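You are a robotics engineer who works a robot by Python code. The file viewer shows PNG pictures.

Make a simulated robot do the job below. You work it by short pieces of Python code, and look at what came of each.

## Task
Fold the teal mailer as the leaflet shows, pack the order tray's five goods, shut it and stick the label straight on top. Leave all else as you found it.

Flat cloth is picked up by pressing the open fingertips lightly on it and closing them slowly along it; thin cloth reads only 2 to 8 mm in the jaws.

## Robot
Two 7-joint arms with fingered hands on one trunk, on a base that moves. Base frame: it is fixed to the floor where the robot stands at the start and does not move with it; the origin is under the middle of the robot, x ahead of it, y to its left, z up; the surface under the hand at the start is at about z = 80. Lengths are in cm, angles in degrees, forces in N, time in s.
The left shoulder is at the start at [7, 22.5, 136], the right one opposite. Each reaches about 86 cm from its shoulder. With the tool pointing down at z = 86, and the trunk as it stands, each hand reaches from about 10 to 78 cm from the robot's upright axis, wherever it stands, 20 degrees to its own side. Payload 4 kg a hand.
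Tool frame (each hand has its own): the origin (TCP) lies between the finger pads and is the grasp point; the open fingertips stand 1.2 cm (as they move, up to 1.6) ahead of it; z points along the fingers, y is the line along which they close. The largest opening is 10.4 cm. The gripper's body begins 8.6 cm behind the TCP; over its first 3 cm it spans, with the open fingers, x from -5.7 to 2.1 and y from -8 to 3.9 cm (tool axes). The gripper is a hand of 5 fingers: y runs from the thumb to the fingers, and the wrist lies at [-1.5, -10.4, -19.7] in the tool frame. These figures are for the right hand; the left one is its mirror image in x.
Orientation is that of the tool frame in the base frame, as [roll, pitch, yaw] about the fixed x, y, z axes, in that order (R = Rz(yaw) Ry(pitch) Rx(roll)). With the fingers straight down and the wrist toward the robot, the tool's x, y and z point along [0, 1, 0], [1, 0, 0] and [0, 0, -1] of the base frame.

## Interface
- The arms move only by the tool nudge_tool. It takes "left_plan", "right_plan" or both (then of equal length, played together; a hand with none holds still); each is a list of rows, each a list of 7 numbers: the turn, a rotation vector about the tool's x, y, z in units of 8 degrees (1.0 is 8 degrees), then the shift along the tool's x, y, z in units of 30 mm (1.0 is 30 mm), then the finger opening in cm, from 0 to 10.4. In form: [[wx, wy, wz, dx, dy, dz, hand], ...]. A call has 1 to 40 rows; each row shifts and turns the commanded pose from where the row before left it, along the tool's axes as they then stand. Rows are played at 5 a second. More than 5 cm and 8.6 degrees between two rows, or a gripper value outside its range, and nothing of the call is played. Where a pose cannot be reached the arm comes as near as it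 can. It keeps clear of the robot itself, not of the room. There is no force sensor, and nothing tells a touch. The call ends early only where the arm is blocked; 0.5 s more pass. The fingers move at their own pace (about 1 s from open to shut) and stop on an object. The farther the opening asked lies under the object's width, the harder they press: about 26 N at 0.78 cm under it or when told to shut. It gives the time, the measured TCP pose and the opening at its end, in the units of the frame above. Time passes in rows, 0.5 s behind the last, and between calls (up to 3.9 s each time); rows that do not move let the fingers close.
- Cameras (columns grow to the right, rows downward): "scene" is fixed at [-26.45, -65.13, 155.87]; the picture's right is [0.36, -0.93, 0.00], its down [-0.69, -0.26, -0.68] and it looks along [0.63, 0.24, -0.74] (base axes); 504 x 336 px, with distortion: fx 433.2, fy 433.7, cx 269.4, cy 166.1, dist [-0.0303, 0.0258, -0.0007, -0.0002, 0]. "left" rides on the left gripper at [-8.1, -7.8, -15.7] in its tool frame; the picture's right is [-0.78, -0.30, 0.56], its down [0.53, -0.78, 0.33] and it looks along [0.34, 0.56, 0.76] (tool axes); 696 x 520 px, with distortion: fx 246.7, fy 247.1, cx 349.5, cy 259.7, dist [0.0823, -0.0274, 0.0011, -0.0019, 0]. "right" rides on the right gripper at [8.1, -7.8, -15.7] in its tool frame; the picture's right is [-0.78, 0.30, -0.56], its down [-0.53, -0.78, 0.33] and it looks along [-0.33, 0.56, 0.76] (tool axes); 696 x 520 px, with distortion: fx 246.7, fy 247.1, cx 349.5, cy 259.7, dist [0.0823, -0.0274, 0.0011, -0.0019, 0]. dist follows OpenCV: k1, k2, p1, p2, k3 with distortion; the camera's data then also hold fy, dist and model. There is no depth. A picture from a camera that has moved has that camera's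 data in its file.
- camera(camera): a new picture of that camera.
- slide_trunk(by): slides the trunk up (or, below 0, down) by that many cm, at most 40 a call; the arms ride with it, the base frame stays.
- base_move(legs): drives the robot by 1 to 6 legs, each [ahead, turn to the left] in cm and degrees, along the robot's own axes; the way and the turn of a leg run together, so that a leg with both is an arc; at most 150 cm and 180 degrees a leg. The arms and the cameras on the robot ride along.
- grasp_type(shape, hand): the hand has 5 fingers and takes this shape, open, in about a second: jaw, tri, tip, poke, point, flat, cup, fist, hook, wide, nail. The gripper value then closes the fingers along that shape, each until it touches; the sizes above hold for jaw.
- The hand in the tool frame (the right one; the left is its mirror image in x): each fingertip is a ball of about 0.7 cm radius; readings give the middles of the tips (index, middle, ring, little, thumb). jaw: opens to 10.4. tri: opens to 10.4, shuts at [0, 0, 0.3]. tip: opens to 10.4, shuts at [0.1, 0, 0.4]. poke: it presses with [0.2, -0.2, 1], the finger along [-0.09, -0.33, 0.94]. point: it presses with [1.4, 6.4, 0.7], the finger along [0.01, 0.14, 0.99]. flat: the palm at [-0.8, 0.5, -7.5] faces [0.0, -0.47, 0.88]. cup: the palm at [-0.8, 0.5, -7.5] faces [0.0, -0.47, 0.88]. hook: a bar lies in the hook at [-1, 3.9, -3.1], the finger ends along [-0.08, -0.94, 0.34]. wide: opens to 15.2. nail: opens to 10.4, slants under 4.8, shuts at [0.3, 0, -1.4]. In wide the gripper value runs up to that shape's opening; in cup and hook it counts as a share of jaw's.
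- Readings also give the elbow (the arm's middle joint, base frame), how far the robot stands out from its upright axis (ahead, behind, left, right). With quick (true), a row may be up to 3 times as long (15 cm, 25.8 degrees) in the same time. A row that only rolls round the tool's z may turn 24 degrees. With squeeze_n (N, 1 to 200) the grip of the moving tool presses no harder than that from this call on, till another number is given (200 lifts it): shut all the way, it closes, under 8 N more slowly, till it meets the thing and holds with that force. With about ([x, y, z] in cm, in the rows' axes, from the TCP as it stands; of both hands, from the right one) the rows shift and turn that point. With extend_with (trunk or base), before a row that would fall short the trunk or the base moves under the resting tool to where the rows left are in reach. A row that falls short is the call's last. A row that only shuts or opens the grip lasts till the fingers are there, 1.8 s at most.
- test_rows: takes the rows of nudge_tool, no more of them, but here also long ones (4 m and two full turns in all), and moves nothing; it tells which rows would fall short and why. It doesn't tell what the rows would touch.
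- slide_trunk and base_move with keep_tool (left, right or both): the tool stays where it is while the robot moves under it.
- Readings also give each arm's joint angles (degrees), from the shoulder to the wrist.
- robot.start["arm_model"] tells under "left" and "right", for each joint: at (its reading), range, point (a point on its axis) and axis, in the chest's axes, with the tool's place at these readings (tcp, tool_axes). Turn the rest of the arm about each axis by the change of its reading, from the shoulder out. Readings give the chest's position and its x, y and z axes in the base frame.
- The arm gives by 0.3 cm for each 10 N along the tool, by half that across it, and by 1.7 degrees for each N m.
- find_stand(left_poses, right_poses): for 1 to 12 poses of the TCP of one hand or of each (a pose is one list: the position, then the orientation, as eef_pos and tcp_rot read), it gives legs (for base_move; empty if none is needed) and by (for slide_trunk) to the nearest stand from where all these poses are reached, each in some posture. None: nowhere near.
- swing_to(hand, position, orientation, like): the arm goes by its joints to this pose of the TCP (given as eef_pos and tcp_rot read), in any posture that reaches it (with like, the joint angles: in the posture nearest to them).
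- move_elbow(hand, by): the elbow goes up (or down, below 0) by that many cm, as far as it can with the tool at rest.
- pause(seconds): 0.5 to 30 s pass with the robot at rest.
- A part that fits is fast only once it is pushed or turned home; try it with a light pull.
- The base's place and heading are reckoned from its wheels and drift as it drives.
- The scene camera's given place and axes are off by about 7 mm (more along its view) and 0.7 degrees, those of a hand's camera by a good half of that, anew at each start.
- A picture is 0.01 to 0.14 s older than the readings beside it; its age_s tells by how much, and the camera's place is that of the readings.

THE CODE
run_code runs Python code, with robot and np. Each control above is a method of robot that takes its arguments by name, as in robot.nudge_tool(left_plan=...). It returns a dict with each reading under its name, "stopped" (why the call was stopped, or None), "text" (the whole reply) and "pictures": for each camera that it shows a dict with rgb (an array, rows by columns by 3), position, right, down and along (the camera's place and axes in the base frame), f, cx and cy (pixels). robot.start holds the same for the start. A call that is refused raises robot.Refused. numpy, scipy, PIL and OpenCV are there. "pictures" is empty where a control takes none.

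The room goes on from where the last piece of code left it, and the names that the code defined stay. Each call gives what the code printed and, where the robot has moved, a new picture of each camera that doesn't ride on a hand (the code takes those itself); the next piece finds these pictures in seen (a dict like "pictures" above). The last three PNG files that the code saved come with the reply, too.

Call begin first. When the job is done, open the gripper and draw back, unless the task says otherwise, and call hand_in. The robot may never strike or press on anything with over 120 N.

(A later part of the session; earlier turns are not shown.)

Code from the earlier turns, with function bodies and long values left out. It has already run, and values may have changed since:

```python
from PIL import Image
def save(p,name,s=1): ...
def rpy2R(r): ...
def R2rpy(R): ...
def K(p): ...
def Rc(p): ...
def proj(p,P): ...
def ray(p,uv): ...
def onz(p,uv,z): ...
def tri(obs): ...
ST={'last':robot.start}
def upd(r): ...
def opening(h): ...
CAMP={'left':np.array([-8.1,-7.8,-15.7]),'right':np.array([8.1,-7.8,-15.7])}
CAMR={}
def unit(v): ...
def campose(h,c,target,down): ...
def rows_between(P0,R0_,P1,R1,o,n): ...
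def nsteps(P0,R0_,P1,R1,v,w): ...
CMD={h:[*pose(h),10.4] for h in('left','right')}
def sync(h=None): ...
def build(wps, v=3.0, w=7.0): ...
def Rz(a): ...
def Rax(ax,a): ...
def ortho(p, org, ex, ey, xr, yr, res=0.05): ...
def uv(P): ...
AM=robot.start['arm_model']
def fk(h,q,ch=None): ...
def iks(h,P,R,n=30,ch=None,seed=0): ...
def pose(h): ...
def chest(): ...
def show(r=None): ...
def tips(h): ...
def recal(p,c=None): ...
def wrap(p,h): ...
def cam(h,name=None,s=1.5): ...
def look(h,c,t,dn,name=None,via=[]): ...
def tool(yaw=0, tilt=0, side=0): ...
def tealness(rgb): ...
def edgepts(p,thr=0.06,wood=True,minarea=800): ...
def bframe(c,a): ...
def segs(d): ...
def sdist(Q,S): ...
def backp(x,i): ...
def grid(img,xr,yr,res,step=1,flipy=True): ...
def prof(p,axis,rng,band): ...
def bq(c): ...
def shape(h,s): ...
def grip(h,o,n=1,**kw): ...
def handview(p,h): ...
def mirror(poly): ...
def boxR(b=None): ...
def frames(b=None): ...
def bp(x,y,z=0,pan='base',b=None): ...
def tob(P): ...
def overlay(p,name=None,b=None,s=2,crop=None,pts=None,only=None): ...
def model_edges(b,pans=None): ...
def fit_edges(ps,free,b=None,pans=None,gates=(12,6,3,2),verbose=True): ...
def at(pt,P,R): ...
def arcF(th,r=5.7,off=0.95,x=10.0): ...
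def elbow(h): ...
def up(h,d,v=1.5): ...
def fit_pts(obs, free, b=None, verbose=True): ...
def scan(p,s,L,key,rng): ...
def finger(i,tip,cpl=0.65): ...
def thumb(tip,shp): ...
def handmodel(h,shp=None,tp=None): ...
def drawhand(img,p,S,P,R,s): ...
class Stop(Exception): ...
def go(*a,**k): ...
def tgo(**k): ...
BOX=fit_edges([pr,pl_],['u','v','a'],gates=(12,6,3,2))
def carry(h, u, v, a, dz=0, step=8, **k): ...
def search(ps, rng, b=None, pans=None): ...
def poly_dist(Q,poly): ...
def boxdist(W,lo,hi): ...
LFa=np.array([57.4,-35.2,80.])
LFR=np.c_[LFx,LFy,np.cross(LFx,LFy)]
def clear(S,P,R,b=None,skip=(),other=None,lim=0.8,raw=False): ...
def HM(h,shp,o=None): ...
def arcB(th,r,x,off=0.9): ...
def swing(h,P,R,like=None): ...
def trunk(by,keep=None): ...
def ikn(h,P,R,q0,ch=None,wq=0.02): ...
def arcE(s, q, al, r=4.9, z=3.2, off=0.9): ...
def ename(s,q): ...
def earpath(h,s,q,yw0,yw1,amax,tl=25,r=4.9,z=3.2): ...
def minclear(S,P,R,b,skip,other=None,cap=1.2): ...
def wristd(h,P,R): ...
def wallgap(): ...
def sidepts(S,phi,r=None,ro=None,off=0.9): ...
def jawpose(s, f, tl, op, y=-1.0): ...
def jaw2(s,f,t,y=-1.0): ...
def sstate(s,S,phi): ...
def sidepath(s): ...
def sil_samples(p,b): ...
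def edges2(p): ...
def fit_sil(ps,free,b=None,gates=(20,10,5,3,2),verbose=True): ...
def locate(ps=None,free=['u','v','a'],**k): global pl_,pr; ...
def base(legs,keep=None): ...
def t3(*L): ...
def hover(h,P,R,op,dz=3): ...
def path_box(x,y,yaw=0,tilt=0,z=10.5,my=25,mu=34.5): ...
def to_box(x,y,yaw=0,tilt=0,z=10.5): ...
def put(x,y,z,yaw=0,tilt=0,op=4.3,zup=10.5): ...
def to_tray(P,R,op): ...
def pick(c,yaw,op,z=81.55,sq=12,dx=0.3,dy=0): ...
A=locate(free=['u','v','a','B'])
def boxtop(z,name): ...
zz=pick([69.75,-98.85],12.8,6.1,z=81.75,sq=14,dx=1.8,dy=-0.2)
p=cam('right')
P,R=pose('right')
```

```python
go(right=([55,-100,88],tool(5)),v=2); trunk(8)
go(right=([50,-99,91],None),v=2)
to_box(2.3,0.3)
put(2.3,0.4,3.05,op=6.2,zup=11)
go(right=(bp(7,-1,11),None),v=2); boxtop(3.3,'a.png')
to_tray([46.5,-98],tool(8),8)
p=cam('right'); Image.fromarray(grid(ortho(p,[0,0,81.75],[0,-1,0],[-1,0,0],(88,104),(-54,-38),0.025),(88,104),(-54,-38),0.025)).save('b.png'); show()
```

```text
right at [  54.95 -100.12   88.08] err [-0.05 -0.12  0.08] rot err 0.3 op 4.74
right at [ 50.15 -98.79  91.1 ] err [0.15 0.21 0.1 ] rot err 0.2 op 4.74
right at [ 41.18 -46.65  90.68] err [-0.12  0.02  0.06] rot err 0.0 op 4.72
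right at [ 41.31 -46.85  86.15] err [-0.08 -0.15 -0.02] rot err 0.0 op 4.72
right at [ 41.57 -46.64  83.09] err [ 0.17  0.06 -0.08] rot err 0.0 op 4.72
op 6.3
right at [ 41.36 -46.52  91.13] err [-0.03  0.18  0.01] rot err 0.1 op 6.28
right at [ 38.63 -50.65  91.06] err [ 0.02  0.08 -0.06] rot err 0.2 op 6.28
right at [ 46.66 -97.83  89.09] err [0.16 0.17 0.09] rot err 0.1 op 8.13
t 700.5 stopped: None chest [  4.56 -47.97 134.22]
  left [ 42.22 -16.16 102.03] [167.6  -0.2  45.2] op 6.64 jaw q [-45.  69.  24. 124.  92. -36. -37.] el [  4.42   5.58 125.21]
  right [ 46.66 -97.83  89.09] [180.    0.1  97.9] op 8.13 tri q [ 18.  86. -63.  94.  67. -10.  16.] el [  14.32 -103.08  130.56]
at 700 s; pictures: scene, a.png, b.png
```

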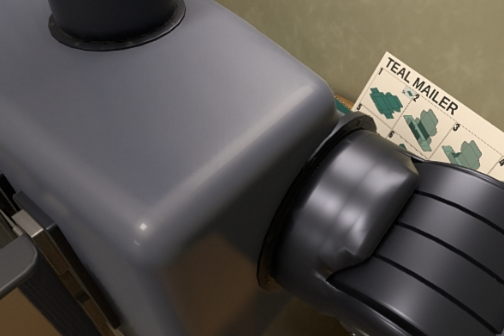

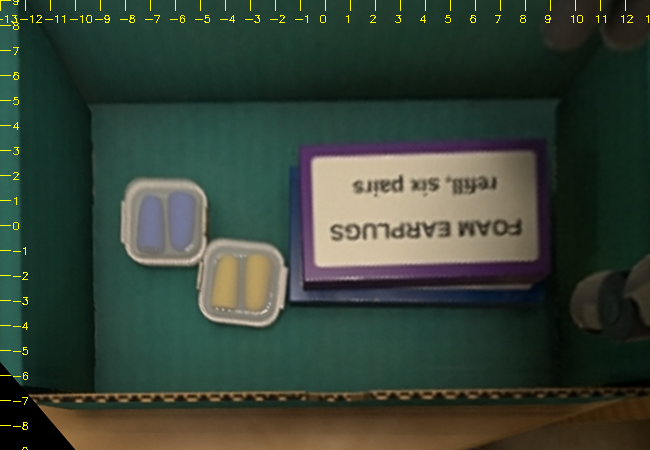

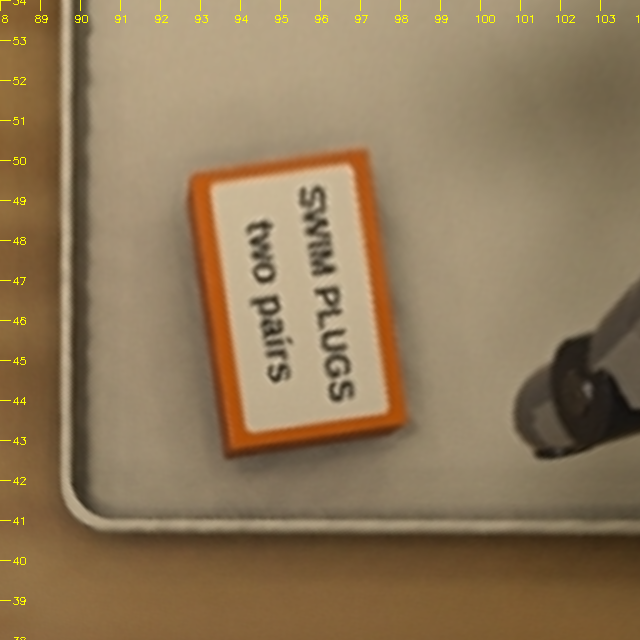

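```python
grip('right',7.6)
zz=pick([46.55,-95.45],8,7.6,z=81.6,sq=12,dx=0,dy=0.2)
p=cam('right'); overlay(p,'r.png',s=1.5)
```

```text
right at [ 47.1  -95.2   84.32] err [0.35 0.22 0.22] rot err 0.2 op 7.68
right at [ 46.49 -95.45  84.07] err [-0.26 -0.02 -0.03] rot err 0.2 op 7.68
right at [ 46.62 -95.44  81.64] err [-0.12 -0.02  0.04] rot err 0.1 op 7.68
op 6.44 [[0.9, 3.77, 0.42], [-0.81, 3.97, 0.42], [-2.51, -0.59, -6.45], [-3.59, -0.67, -6.97], [0.0, -4.06, 0.37]]
right at [ 46.45 -95.55  86.63] err [-0.29 -0.13  0.03] rot err 0.3 op 6.44
op 6.44
at 709 s; pictures: scene, r.png
```

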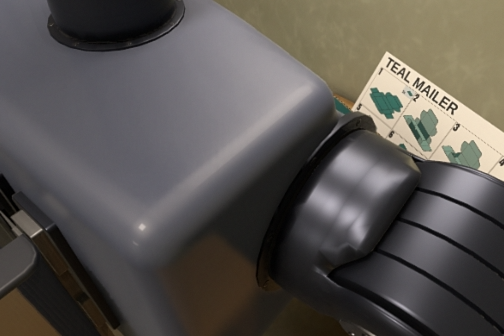

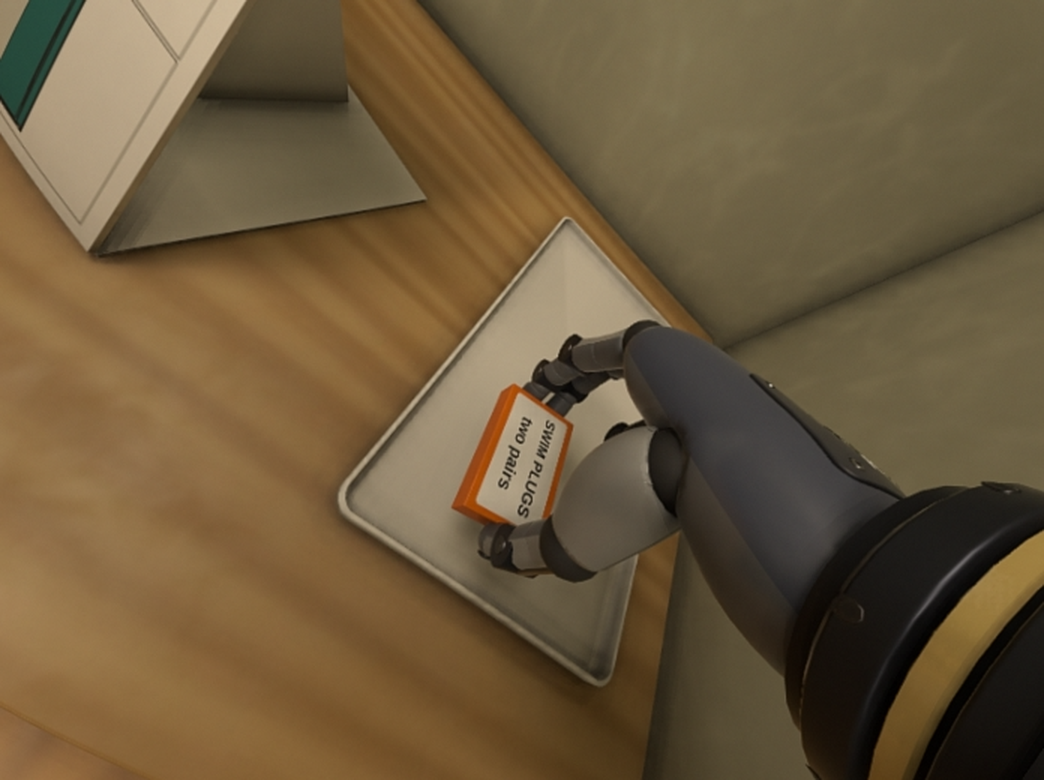

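```python
print(clear(HM('right','jaw',7.6),bp(3.5,0.2,4.8),tool(A+85)), clear(handmodel('right'),bp(3.5,0.0,10.5),tool(A+85)))
pl=path_box(3.5,0.0,85)
if go(right=pl,test=True):
    to_box(3.5,0.0,85); put(3.5,0.2,4.8,yaw=85,op=7.6,zup=11); show()
    tgo(right=(bp(8,-4,13),tool(A+20)),v=2); boxtop(4.8,'a.png'); overlay(cam('left'),'l.png',s=1.5)
```

```text
TEST every row is in reach
right at [ 40.28 -48.01  90.6 ] err [-0.37 -0.3  -0.02] rot err 0.4 op 6.35
right at [ 40.38 -48.03  87.87] err [-0.45 -0.26 -0.05] rot err 0.4 op 6.35
right at [ 40.96 -47.7   84.89] err [ 0.13  0.08 -0.03] rot err 0.4 op 6.4
op 7.68
right at [ 40.85 -47.62  91.18] err [0.01 0.16 0.06] rot err 0.4 op 7.68
t 723.3 stopped: None chest [  4.64 -47.96 134.28]
  left [ 42.21 -16.13 102.03] [167.6  -0.2  45.2] op 6.64 jaw q [-45.  69.  24. 124.  92. -36. -37.] el [  4.42   5.69 125.04]
  right [ 40.85 -47.62  91.18] [179.9   0.3 157.2] op 7.68 tri q [ 47.  36. -88. 116.  36. -49.  20.] el [ 32.45 -87.88 115.17]
right at [ 35.38 -50.72  93.09] err [-0.07  0.04 -0.03] rot err 0.2 op 7.68
at 726 s; pictures: scene, a.png, l.png
```

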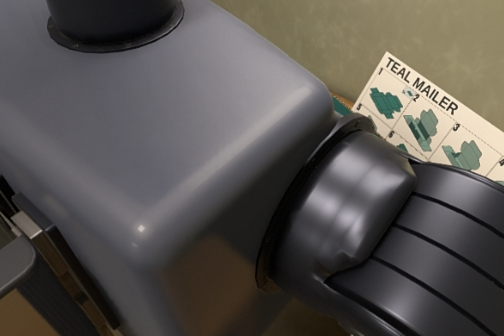

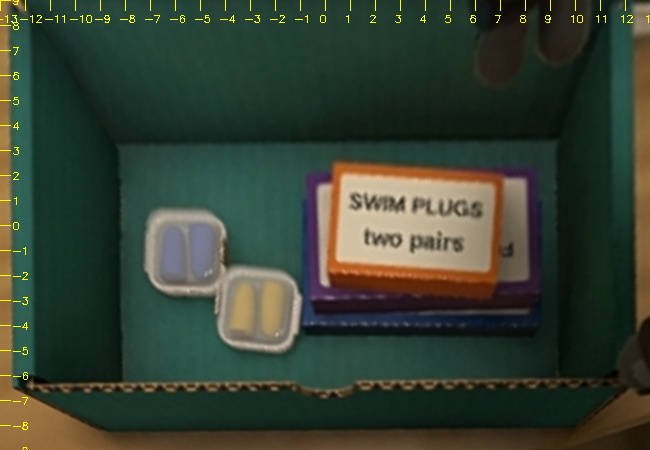

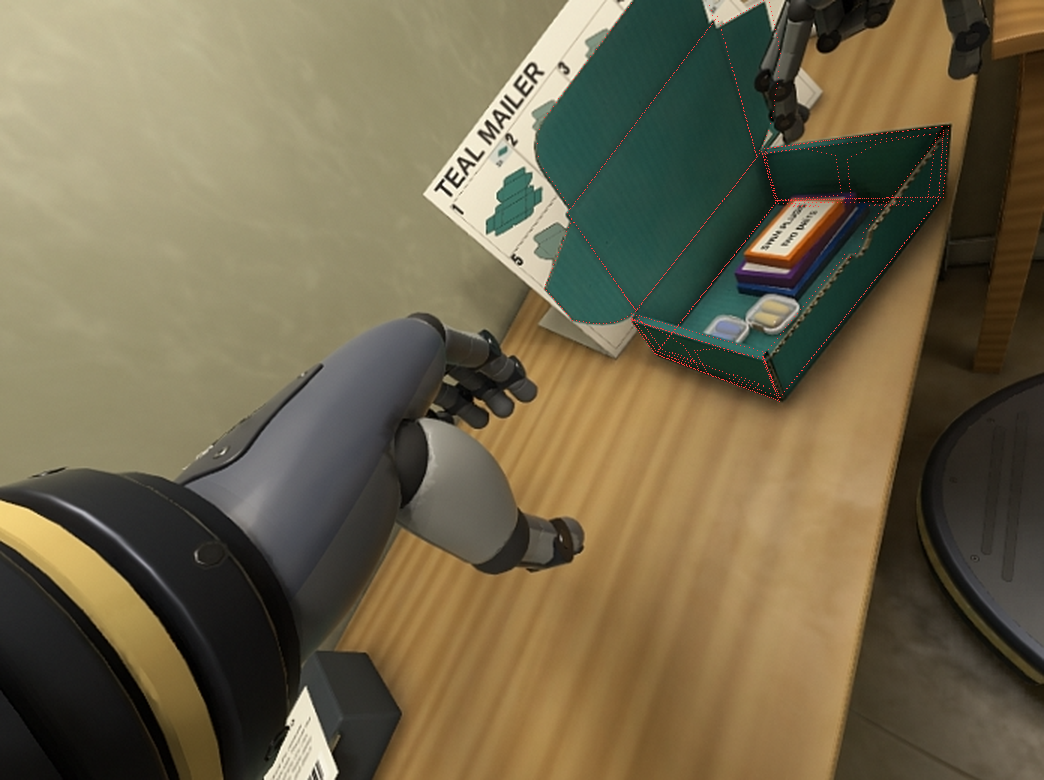

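```python
import inspect
show()
print(BOX)
pr=cam('right','r.png',1); pl_=cam('left','l.png',1)
```

```text
t 725.9 stopped: None chest [  4.64 -47.97 134.24]
  left [ 42.19 -16.13 102.03] [167.6  -0.2  45.2] op 6.64 jaw q [-45.  69.  24. 124.  92. -36. -37.] el [  4.44   5.47 125.03]
  right [ 35.38 -50.72  93.09] [180.    0.1  91.9] op 7.68 tri q [  19.   25.  -78.  130.  -12. -101.   75.] el [ 22.4  -82.55 105.46]
{'u': 41.727240840033865, 'v': -44.38475031721616, 'a': -17.977760677700537, 'z': 80.12, 'rx': 0, 'ry': 0, 'F': 90, 'B': 88.16316519371786, 'L': 0.0, 'T': 0.0, 'eBr': 88, 'eFr': 91, 'Sr': 90, 'Mr': 90.0, 'Ir': 90.0, 'Dr': 0.0, 'eBl': 85.54106464355324, 'eFl': 85.29878542546669, 'Sl': 90, 'Ml': 90.0, 'Il': 90.0, 'Dl': 0.0}
at 726 s; pictures: r.png, l.png
```

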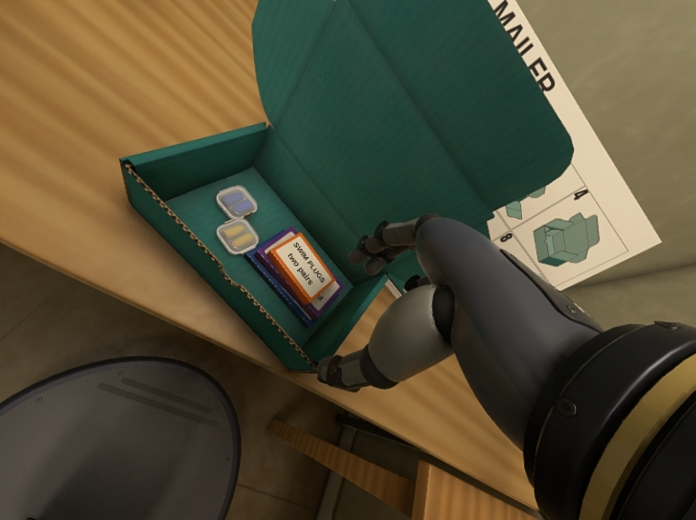

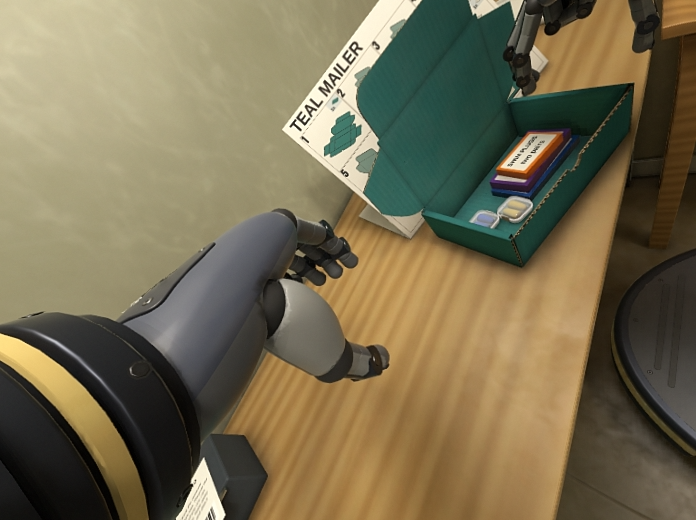

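```python
for n in ['R0','R1','R2','R3','R4','R5','R6','L1','R5w','R2w','T1','T2','T3']:
    p=globals()[n]; print(n,np.round(p['position'],1),np.round(p['along'],2), 'dist to leaflet centre',np.linalg.norm(p['position']-(LFa+LFR@[21,15,0])).round(1))
ims=[]
for n in ['R2','R3','R4','R5']:
    p=globals()[n]
    ims.append(ortho(p,LFa+LFR@[0,31,0],LFR[:,0],-LFR[:,1],(0,42.4),(0,31),0.055))
Image.fromarray(np.vstack([np.hstack(ims[:2]),np.hstack(ims[2:])])).save('a.png')
```

```text
R0 [ 30.2 -32.4 115. ] [ 0.56 -0.33 -0.76] dist to leaflet centre 42.7
R1 [ 11.7 -61.4 118. ] [ 0.42 -0.66 -0.62] dist to leaflet centre 52.1
R2 [  8.2 -76.  124.2] [ 0.13 -0.62 -0.77] dist to leaflet centre 61.0
R3 [ 31.4 -31.6 117.8] [ 0.4  -0.51 -0.76] dist to leaflet centre 43.8
R4 [ 33.  -26.  116.1] [ 0.33 -0.23 -0.92] dist to leaflet centre 45.7
R5 [ 10.2 -52.  114.2] [-0.55 -0.24 -0.8 ] dist to leaflet centre 51.9
R6 [ 12.6 -45.9 115.7] [ 0.4  -0.51 -0.76] dist to leaflet centre 51.3
L1 [ 37.4 -37.6 125.9] [ 0.64  0.12 -0.76] dist to leaflet centre 42.8
R5w [ 27.5 -45.5 114. ] [-0.43 -0.41 -0.8 ] dist to leaflet centre 38.2
R2w [ 33.9 -68.6 124.2] [ 0.33 -0.53 -0.78] dist to leaflet centre 40.3
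T1 [ 50.  -91.6 112.8] [ 0.42 -0.56 -0.71] dist to leaflet centre 40.1
T2 [ 37.1 -91.2 105.9] [ 0.48 -0.59 -0.66] dist to leaflet centre 41.6
T3 [  49.5 -100.   108.4] [ 0.52 -0.38 -0.76] dist to leaflet centre 46.0
at 726 s; pictures: a.png
```

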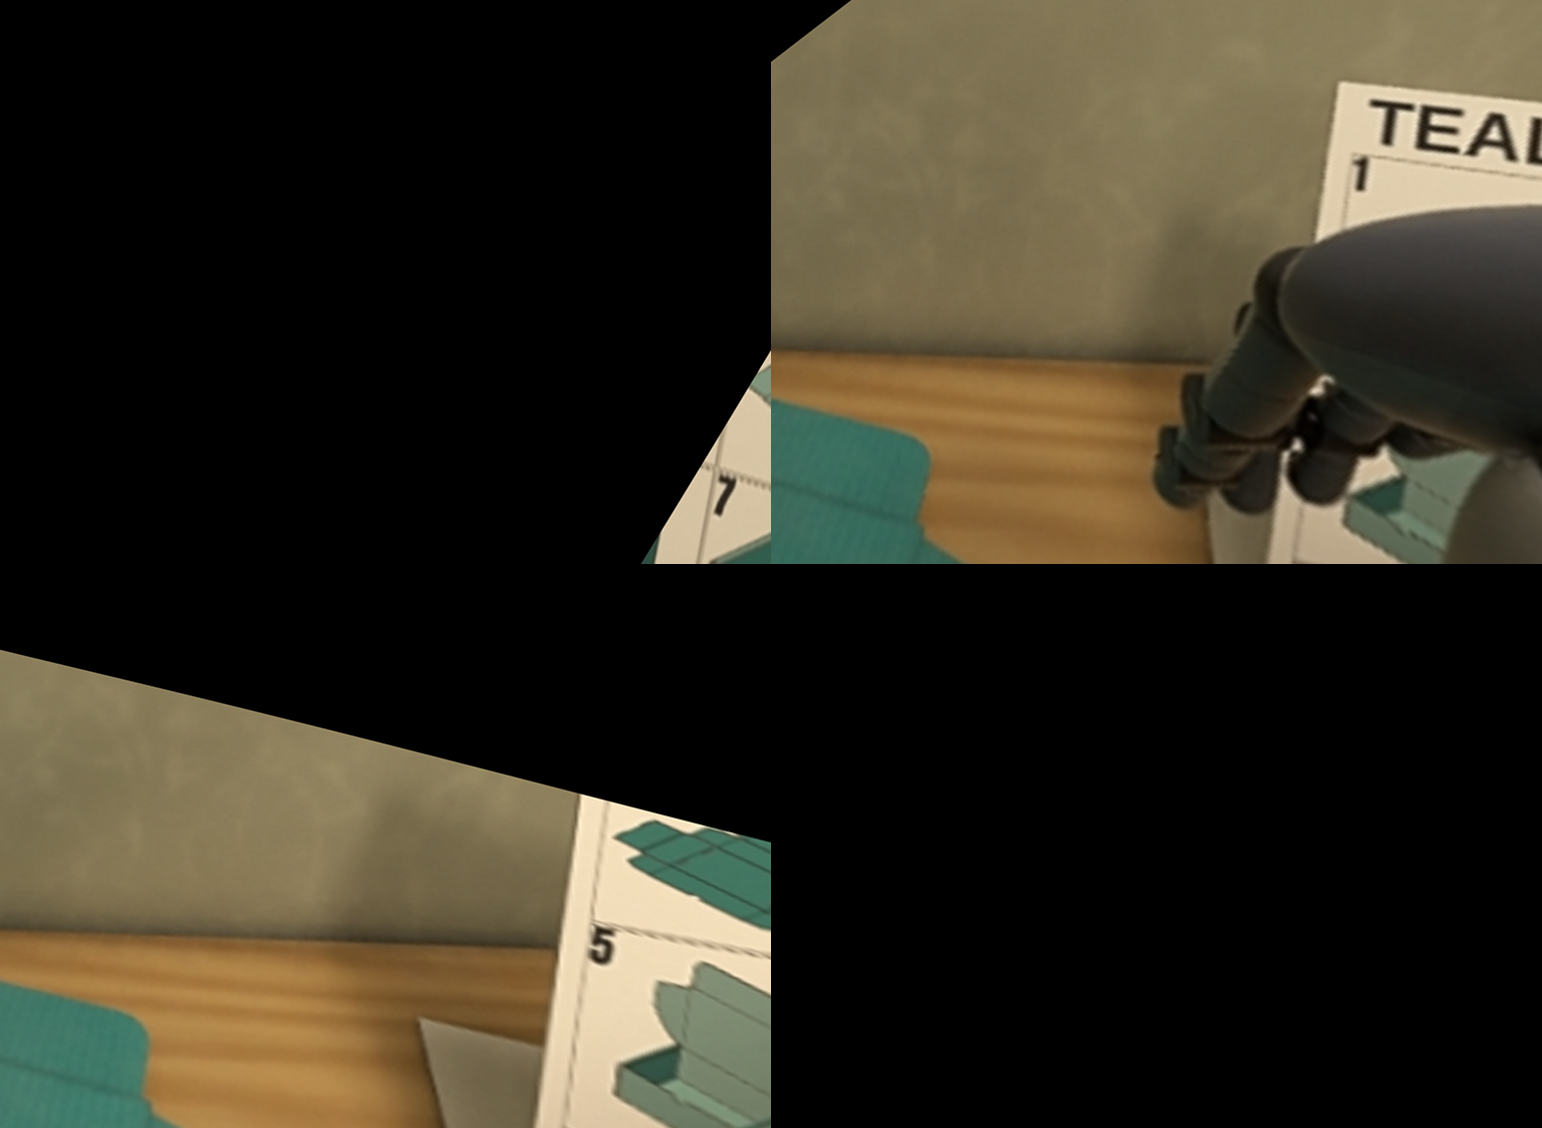

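```python
sync()
go(right=((30,-62,108),tool(40,10),7.6),v=3)
A=locate()
for yaw,tilt in [(-90,0),(-90,8),(-80,5)]:
  for y in (-2.5,-3.5):
    P=bp(-10.95,y,5.0); R=tool(A+yaw,tilt)
    print(yaw,tilt,y,clear(HM('left','jaw',3.5),P,R,lim=2.0))
P=bp(-10.95,-2.5,5.0); R=tool(A-90,5)
tgo(left=[(CMD['left'][0],R,3.5),(P+[0,0,7],R,3.5)],v=3)
show()
A=locate(); overlay(pr,'r.png',s=1.5); overlay(pl_,'l.png',s=1.5)
```

```text
right at [ 34.06 -53.97  98.01] err [ 4.06  8.03 -9.99] rot err 26.8 op 7.68
{'u': 41.52, 'v': -44.43, 'a': -17.8} n 1261 of 1828 med 0.44
-90 0 -2.5 eBl:ltip1.9 eFl:ttip1.0 Sl:ttip1.1 Ml:ltip1.1 Il:mtip0.9
-90 0 -3.5 F:idx1.8 eFl:ttip1.1 Sl:ttip1.1 Ml:ltip1.1 Il:mtip0.9
-90 8 -2.5 eBl:ltip1.7 eFl:ttip0.9 Sl:ttip1.0 Ml:ltip0.8 Il:ltip0.8
-90 8 -3.5 F:idx1.8 eBl:ltip2.0 eFl:ttip1.0 Sl:ttip1.0 Ml:ltip0.8 Il:ltip0.8
-80 5 -2.5 eBl:ltip1.0 eFl:ttip1.0 Sl:ltip0.8 Ml:ltip0.2 Il:ltip0.1
-80 5 -3.5 eBl:ltip1.2 eFl:ttip1.1 Sl:ltip0.8 Ml:ltip0.2 Il:ltip0.1
left at [ 42.16 -33.28  92.07] err [-0.33 -0.03 -0.05] rot err 0.2 op 3.4
t 730.8 stopped: None chest [  4.43 -47.85 134.08]
  left [ 42.16 -33.28  92.07] [175.1   0.2 -17.9] op 3.4 jaw q [ 21.  40. -39. 102.  84. -80. -74.] el [ 21.63  -4.56 110.32]
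  right [ 34.05 -54.02  97.98] [176.7  -0.5 103.9] op 7.68 tri q [ 22.  37. -79. 144.  -9. -96.  69.] el [ 22.55 -88.43 108.71]
{'u': 41.55, 'v': -44.35, 'a': -17.1} n 1107 of 1849 med 0.62
at 731 s; pictures: scene, r.png, l.png
```

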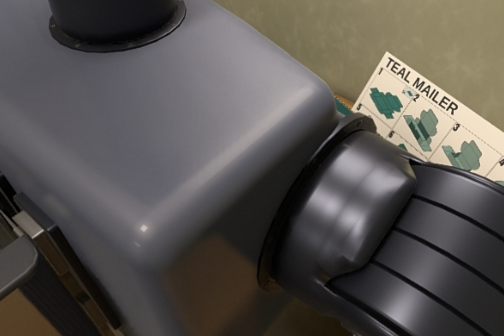

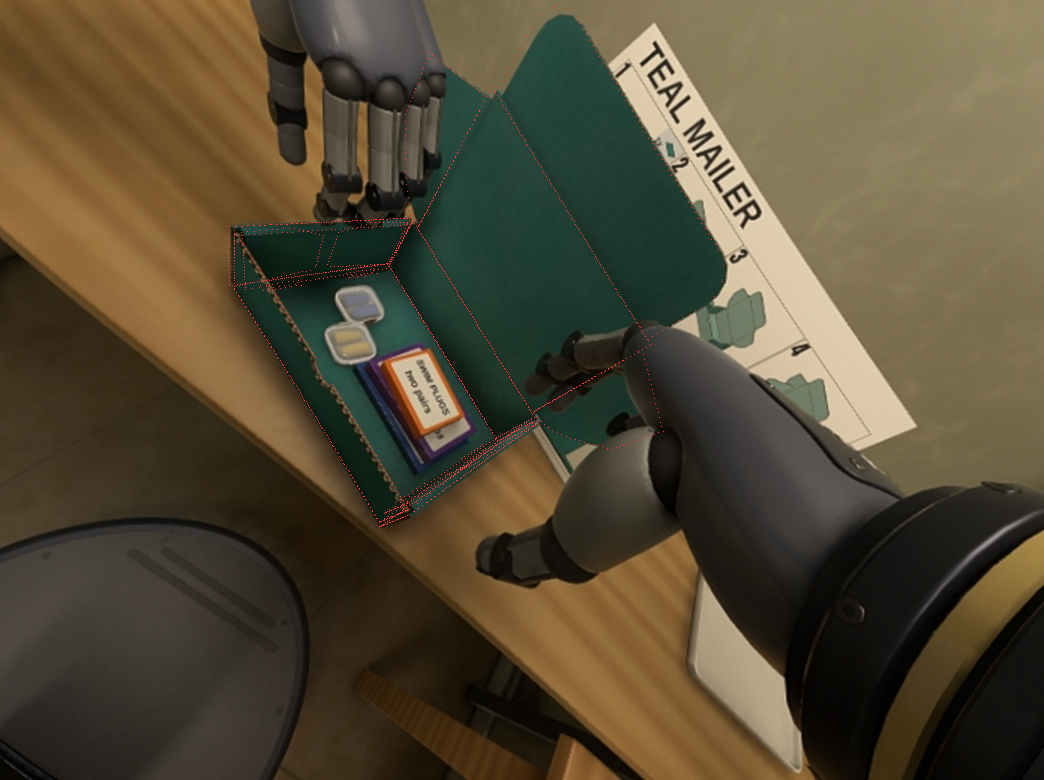

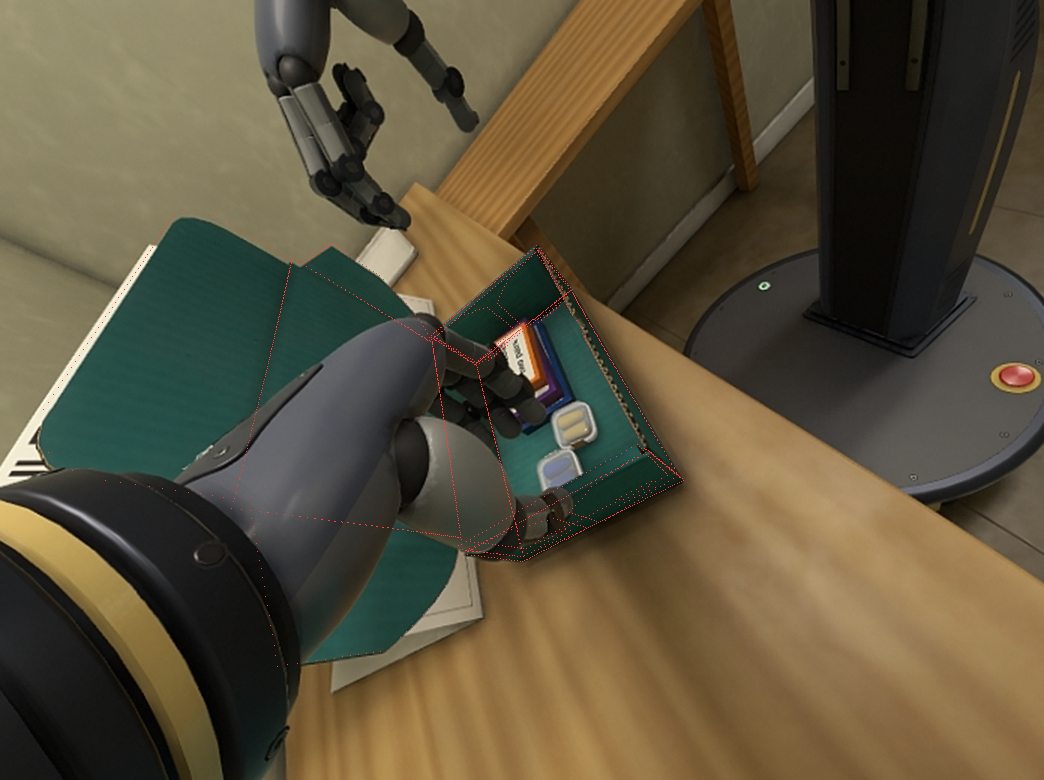

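```python
sync(); 
P=bp(-10.95,-2.5,5.0); R=tool(A-90,5)
go(left=(P+[0,0,4],R,3.5),v=1); go(left=(P,R,3.5),v=1)
grip('left',0.2,2,squeeze_n=14); print(opening('left'))
carry('left',44.5,-28,-17)
A=locate(); show()
overlay(pr,'r.png',s=1.2); overlay(pl_,'l.png',s=1.2)
```

```text
left at [ 42.5  -32.92  89.15] err [0.12 0.23 0.03] rot err 0.4 op 3.4
left at [ 42.61 -33.09  85.02] err [ 0.23  0.06 -0.1 ] rot err 0.4 op 3.4
0.3
left at [ 45.53 -16.59  85.03] err [ 0.22  0.21 -0.09] rot err 0.2 op 0.22
{'u': 45.5, 'v': -28.14, 'a': -12.41} n 841 of 1830 med 0.56
t 738.6 stopped: None chest [  4.46 -48.07 134.22]
  left [ 45.53 -16.59  85.03] [174.9   0.1 -16.8] op 0.22 jaw q [  21.   46.  -34.   74.   94.  -84. -105.] el [ 20.94  -2.23 112.94]
  right [ 34.   -54.23  97.78] [176.7  -0.5 103.9] op 7.68 tri q [ 22.  37. -79. 144.  -9. -96.  69.] el [ 22.55 -88.43 108.71]
at 739 s; pictures: scene, r.png, l.png
```

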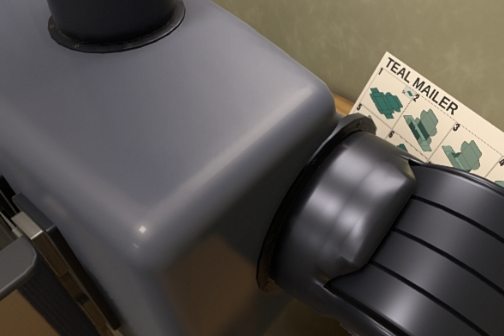

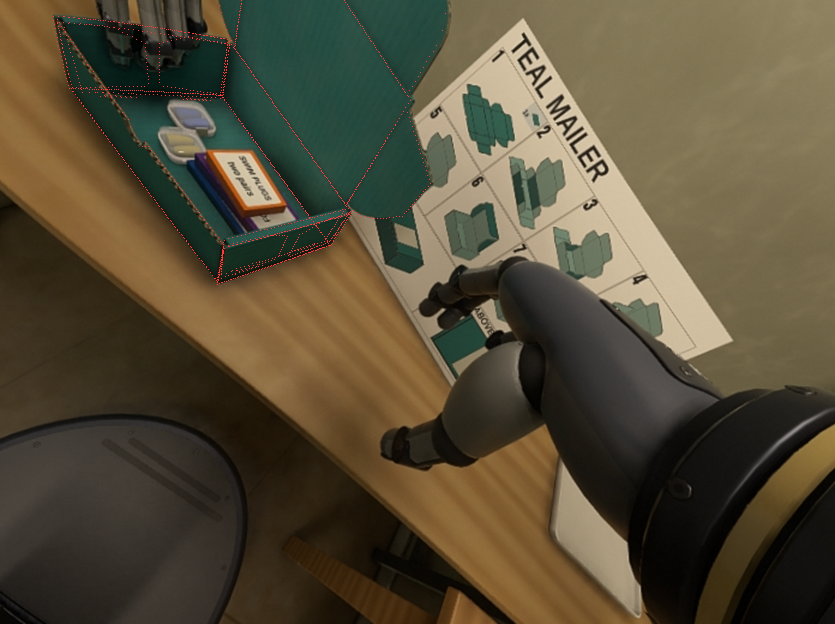

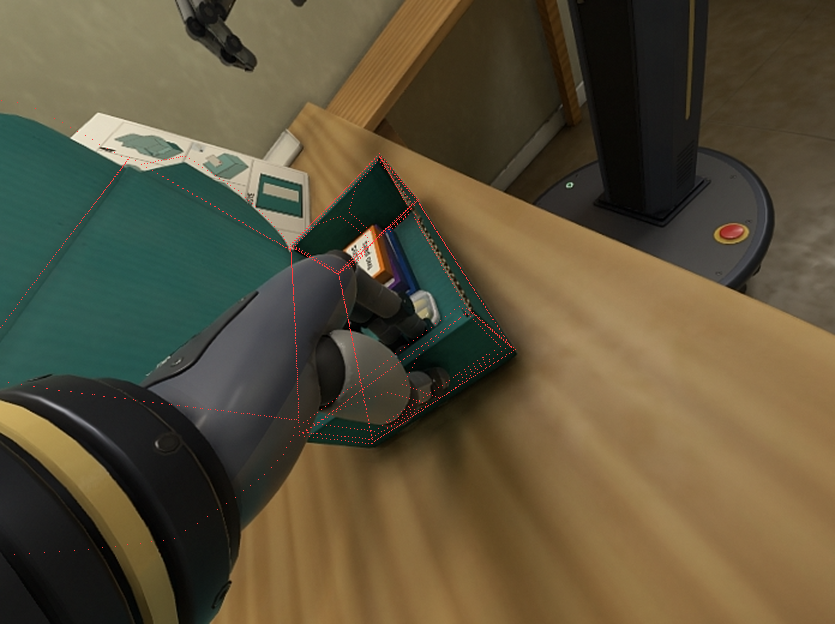

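```python
print(AM['left']['range'],AM['right']['range'])
try:
    carry('left',44,-15,-6)
except Stop as e: print(e)
grip('left',3.5,2,squeeze_n=200); up('left',9)
show()
tgo(right=((40,-52,104),tool(60,20),7.6),v=3)
pr=cam('right','r.png',1.5)
Image.fromarray(ortho(pr,LFa+LFR@[0,31,0],LFR[:,0],-LFR[:,1],(0,42.4),(0,31),0.04)).save('a.png')
```

```text
[[-66.0, 170.0], [-23.0, 147.0], [-147.0, 147.0], [2.0, 144.0], [-164.0, 164.0], [-115.0, 115.0], [-172.0, 172.0]] [[-66.0, 170.0], [-23.0, 147.0], [-147.0, 147.0], [2.0, 144.0], [-164.0, 164.0], [-115.0, 115.0], [-172.0, 172.0]]
left at [42.62 -3.56 85.07] err [ 0.07  0.19 -0.05] rot err 0.2 op 0.3
t 745.0 stopped: None chest [  4.4  -47.86 134.2 ]
  left [42.68 -3.62 94.05] [175.   -0.2 -10.7] op 3.47 jaw q [  15.   64.  -23.   76.  107.  -91. -109.] el [ 16.52   4.11 119.94]
  right [ 34.03 -54.19  97.79] [176.7  -0.5 103.9] op 7.68 tri q [ 22.  37. -79. 144.  -9. -96.  69.] el [ 22.55 -88.43 108.71]
Traceback (most recent call last):
  File "code111", line 8, in <module>
    tgo(right=((40,-52,104),tool(60,20),7.6),v=3)
    ~~~^^^^^^^^^^^^^^^^^^^^^^^^^^^^^^^^^^^^^^^^^^
  File "code38", line 15, in tgo
    if not ok: raise Stop(s.getvalue())
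               ^^^^^^^^^^^^^^^^^^^^^^^^
Stop: TEST right hand would fall short: row 1, 2, 4 (row 1: joint 4 at its end (1 is at the shoulder); short by 0.9 cm and 5.0 degrees; another posture of the arm reaches the last pose; with extend_with the robot looks for a place from which the rows are in reach)
at 745 s; pictures: scene
```

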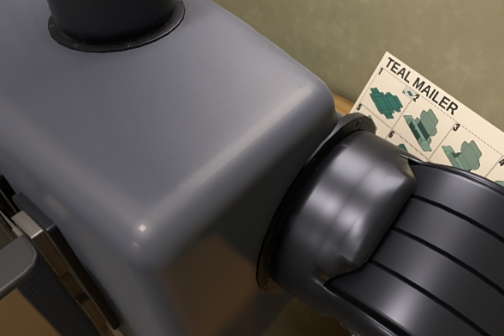

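```python
trunk(9.5)
tgo(right=((39,-53,106),tool(70,18),7.6),v=3)
pr=cam('right','r.png',1.5)
Image.fromarray(ortho(pr,LFa+LFR@[0,31,0],LFR[:,0],-LFR[:,1],(0,42.4),(0,31),0.04)).save('a.png')
show()
```

```text
right at [ 38.99 -53.04 105.95] err [-0.01 -0.04 -0.05] rot err 0.3 op 7.68
t 749.0 stopped: None chest [  4.56 -47.88 143.69]
  left [ 42.76  -3.42 103.56] [174.9  -0.2 -10.7] op 3.47 jaw q [  16.   64.  -24.   75.  108.  -90. -110.] el [ 16.54   4.16 129.8 ]
  right [ 38.99 -53.04 105.95] [162.2   0.2 160.1] op 7.68 tri q [ 54.  58. -98. 127.  28. -20.  25.] el [ 27.76 -97.   131.91]
at 749 s; pictures: scene, r.png, a.png
```

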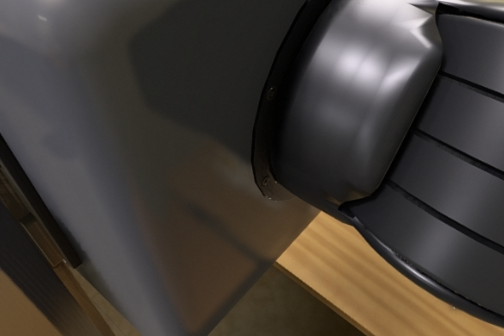

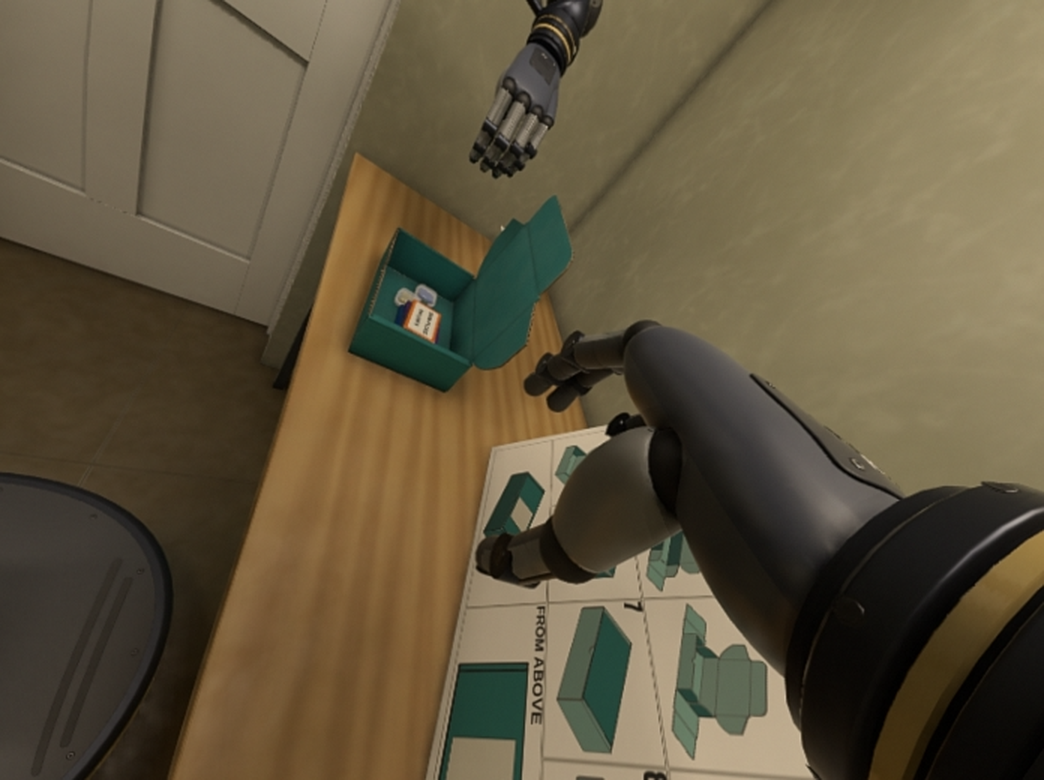

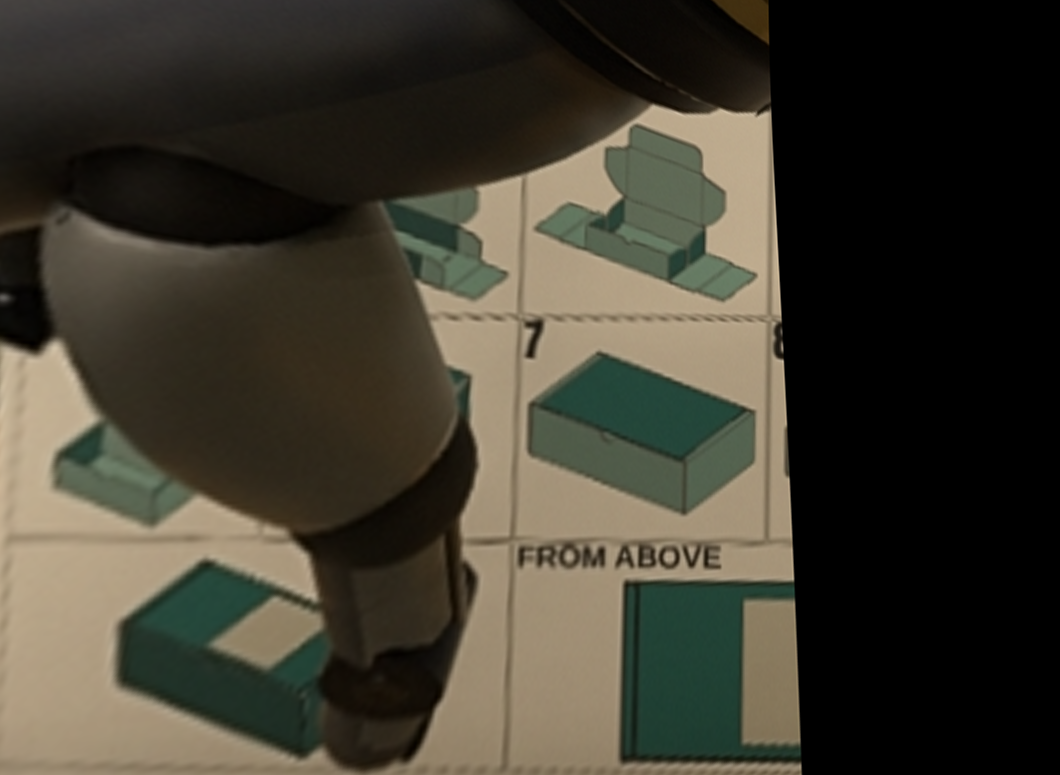

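```python
tgo(right=((38,-72,112),tool(20,15),7.6),v=3)
tgo(left=[((38,-10,112),tool(-60,10),3.5),((40,-36,110),tool(-25,20),3.5),((43,-40,100),tool(-20,25),3.5)],v=3)
pl_=cam('left','l.png',1.5)
Image.fromarray(ortho(pl_,LFa+LFR@[0,31,0],LFR[:,0],-LFR[:,1],(-1,43.4),(0,32),0.035)).save('a.png')
show()
```

```text
Traceback (most recent call last):
  File "code113", line 2, in <module>
    tgo(right=((38,-72,112),tool(20,15),7.6),v=3)
    ~~~^^^^^^^^^^^^^^^^^^^^^^^^^^^^^^^^^^^^^^^^^^
  File "code38", line 15, in tgo
    if not ok: raise Stop(s.getvalue())
               ^^^^^^^^^^^^^^^^^^^^^^^^
Stop: TEST right hand would fall short: row 6, 7, 8 (row 6: joint 4 at its end (1 is at the shoulder); short by 1.1 cm and 3.0 degrees; the last pose is in reach with the trunk moved by -35.0 cm; with extend_with the robot looks for a place from which the rows are in reach)
at 749 s; pictures: scene
```

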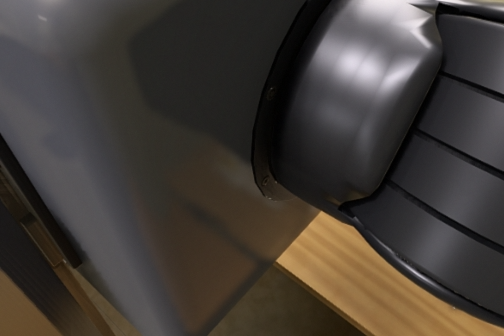

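```python
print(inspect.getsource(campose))
Q=np.array([LFa+LFR@[x,y,0] for x in (2,12,22,32,41) for y in (0.5,9,18)])
def vis(h,P,R,Q):
    p=campose(h,np.array(P,float),R); 
    C=(Q-p['position'])@Rc(p).T
    if (C[:,2]<3).any(): return 0,0
    uv=proj(p,Q); u=uv[:,0] if h=='right' else 696-uv[:,0]; v=uv[:,1]
    ok=(u>5)&(u<690)&(v>5)&(v<515)&~((u>305)&(v>205)&(v<400))&~((u>500)&(v>=400))
    return ok.mean(), np.linalg.norm(C,axis=1).mean()
res=[]
for u in (25,30,35,40):
  for v in (-55,-62,-70,-78):
    for z in (92,98,104):
      for yaw in (0,15,30,45,60):
        for tilt in (0,15,30):
            P=np.array([u,v,z],float);R=tool(yaw,tilt)
            if wristd('right',P,R)<27: continue
            try: o,d=vis('right',P,R,Q)
            except Exception as e: print(e); raise
            if o>=0.99: res.append((d,u,v,z,yaw,tilt))
res.sort(); print(res[:12])
```

```text
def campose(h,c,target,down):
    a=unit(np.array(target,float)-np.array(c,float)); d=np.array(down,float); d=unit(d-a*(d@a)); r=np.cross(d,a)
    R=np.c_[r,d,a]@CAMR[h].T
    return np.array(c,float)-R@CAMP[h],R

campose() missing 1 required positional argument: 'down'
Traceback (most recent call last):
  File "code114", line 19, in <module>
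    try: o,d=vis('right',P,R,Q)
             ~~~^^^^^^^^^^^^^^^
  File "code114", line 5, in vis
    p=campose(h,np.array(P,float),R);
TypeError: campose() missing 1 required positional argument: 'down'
at 749 s; pictures: none, as the robot has not moved
```

```python
def vcam(h,P,R):
    p=dict(pr if h=='right' else pl_); M=R@CAMR[h]
    p.update(position=np.array(P,float)+R@CAMP[h],right=M[:,0],down=M[:,1],along=M[:,2]); return p
p=vcam('right',*pose('right')); print(p['position'],pr['position'],p['along'],pr['along'])
def vis(h,P,R,Q):
    p=vcam(h,P,R)
    C=(Q-p['position'])@Rc(p).T
    if (C[:,2]<3).any() or ((C[:,0]**2+C[:,1]**2)>3*C[:,2]**2).any(): return 0,0
    uv=proj(p,Q); u=uv[:,0] if h=='right' else 696-uv[:,0]; v=uv[:,1]
    ok=(u>5)&(u<690)&(v>5)&(v<515)&~((u>305)&(v>205)&(v<400))&~((u>500)&(v>=400))
    return ok.mean(), np.linalg.norm(C,axis=1).mean()
res=[]
for u in (25,30,35,40):
  for v in (-55,-62,-70,-78):
    for z in (88,92,98,104):
      for yaw in (-15,0,15,30,45,60):
        for tilt in (-10,0,15,30):
            P=np.array([u,v,z],float);R=tool(yaw,tilt)
            if wristd('right',P,R)<27: continue
            o,d=vis('right',P,R,Q)
            if o>=0.9: res.append((round(1-o,2),round(d),u,v,z,yaw,tilt))
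res.sort(); print(res[:12])
```

```text
[ 27.2  -61.82 118.47] [ 26.92 -61.58 118.31] [ 0.57  0.6  -0.55] [ 0.57  0.6  -0.55]
[(np.float64(0.0), 52, 25, -78, 98, 0, 30), (np.float64(0.07), 42, 40, -78, 98, 15, 30), (np.float64(0.07), 43, 35, -78, 88, 15, 30), (np.float64(0.07), 45, 40, -78, 104, 15, 15), (np.float64(0.07), 46, 40, -78, 104, 15, 30), (np.float64(0.07), 48, 30, -78, 98, 0, 30), (np.float64(0.07), 49, 35, -78, 104, 15, 30), (np.float64(0.07), 51, 30, -78, 104, 0, 30), (np.float64(0.07), 55, 25, -78, 104, 0, 30)]
at 749 s; pictures: none, as the robot has not moved
```

```python
tgo(right=[((36,-64,100),tool(40,25),7.6),((33,-77,97),tool(5,30),7.6)],v=3)
pr=cam('right','r.png',1.5); LEAF=pr
Image.fromarray(ortho(pr,LFa+LFR@[0,31,0],LFR[:,0],-LFR[:,1],(-1,43.4),(0,32),0.035)).save('a.png')
show()
```

```text
right at [ 32.89 -76.93  97.27] err [-0.11  0.07  0.27] rot err 0.2 op 7.68
t 752.3 stopped: None chest [  4.54 -47.88 143.69]
  left [ 42.78  -3.59 103.41] [174.9  -0.2 -10.7] op 3.47 jaw q [  16.   64.  -24.   75.  108.  -90. -110.] el [ 16.54   4.16 129.8 ]
  right [ 32.89 -76.93  97.27] [150.2   0.   95. ] op 7.68 tri q [-55.  15.   9. 119. -49.   4.  65.] el [-12.82 -79.67 124.16]
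at 752 s; pictures: scene, r.png, a.png
```

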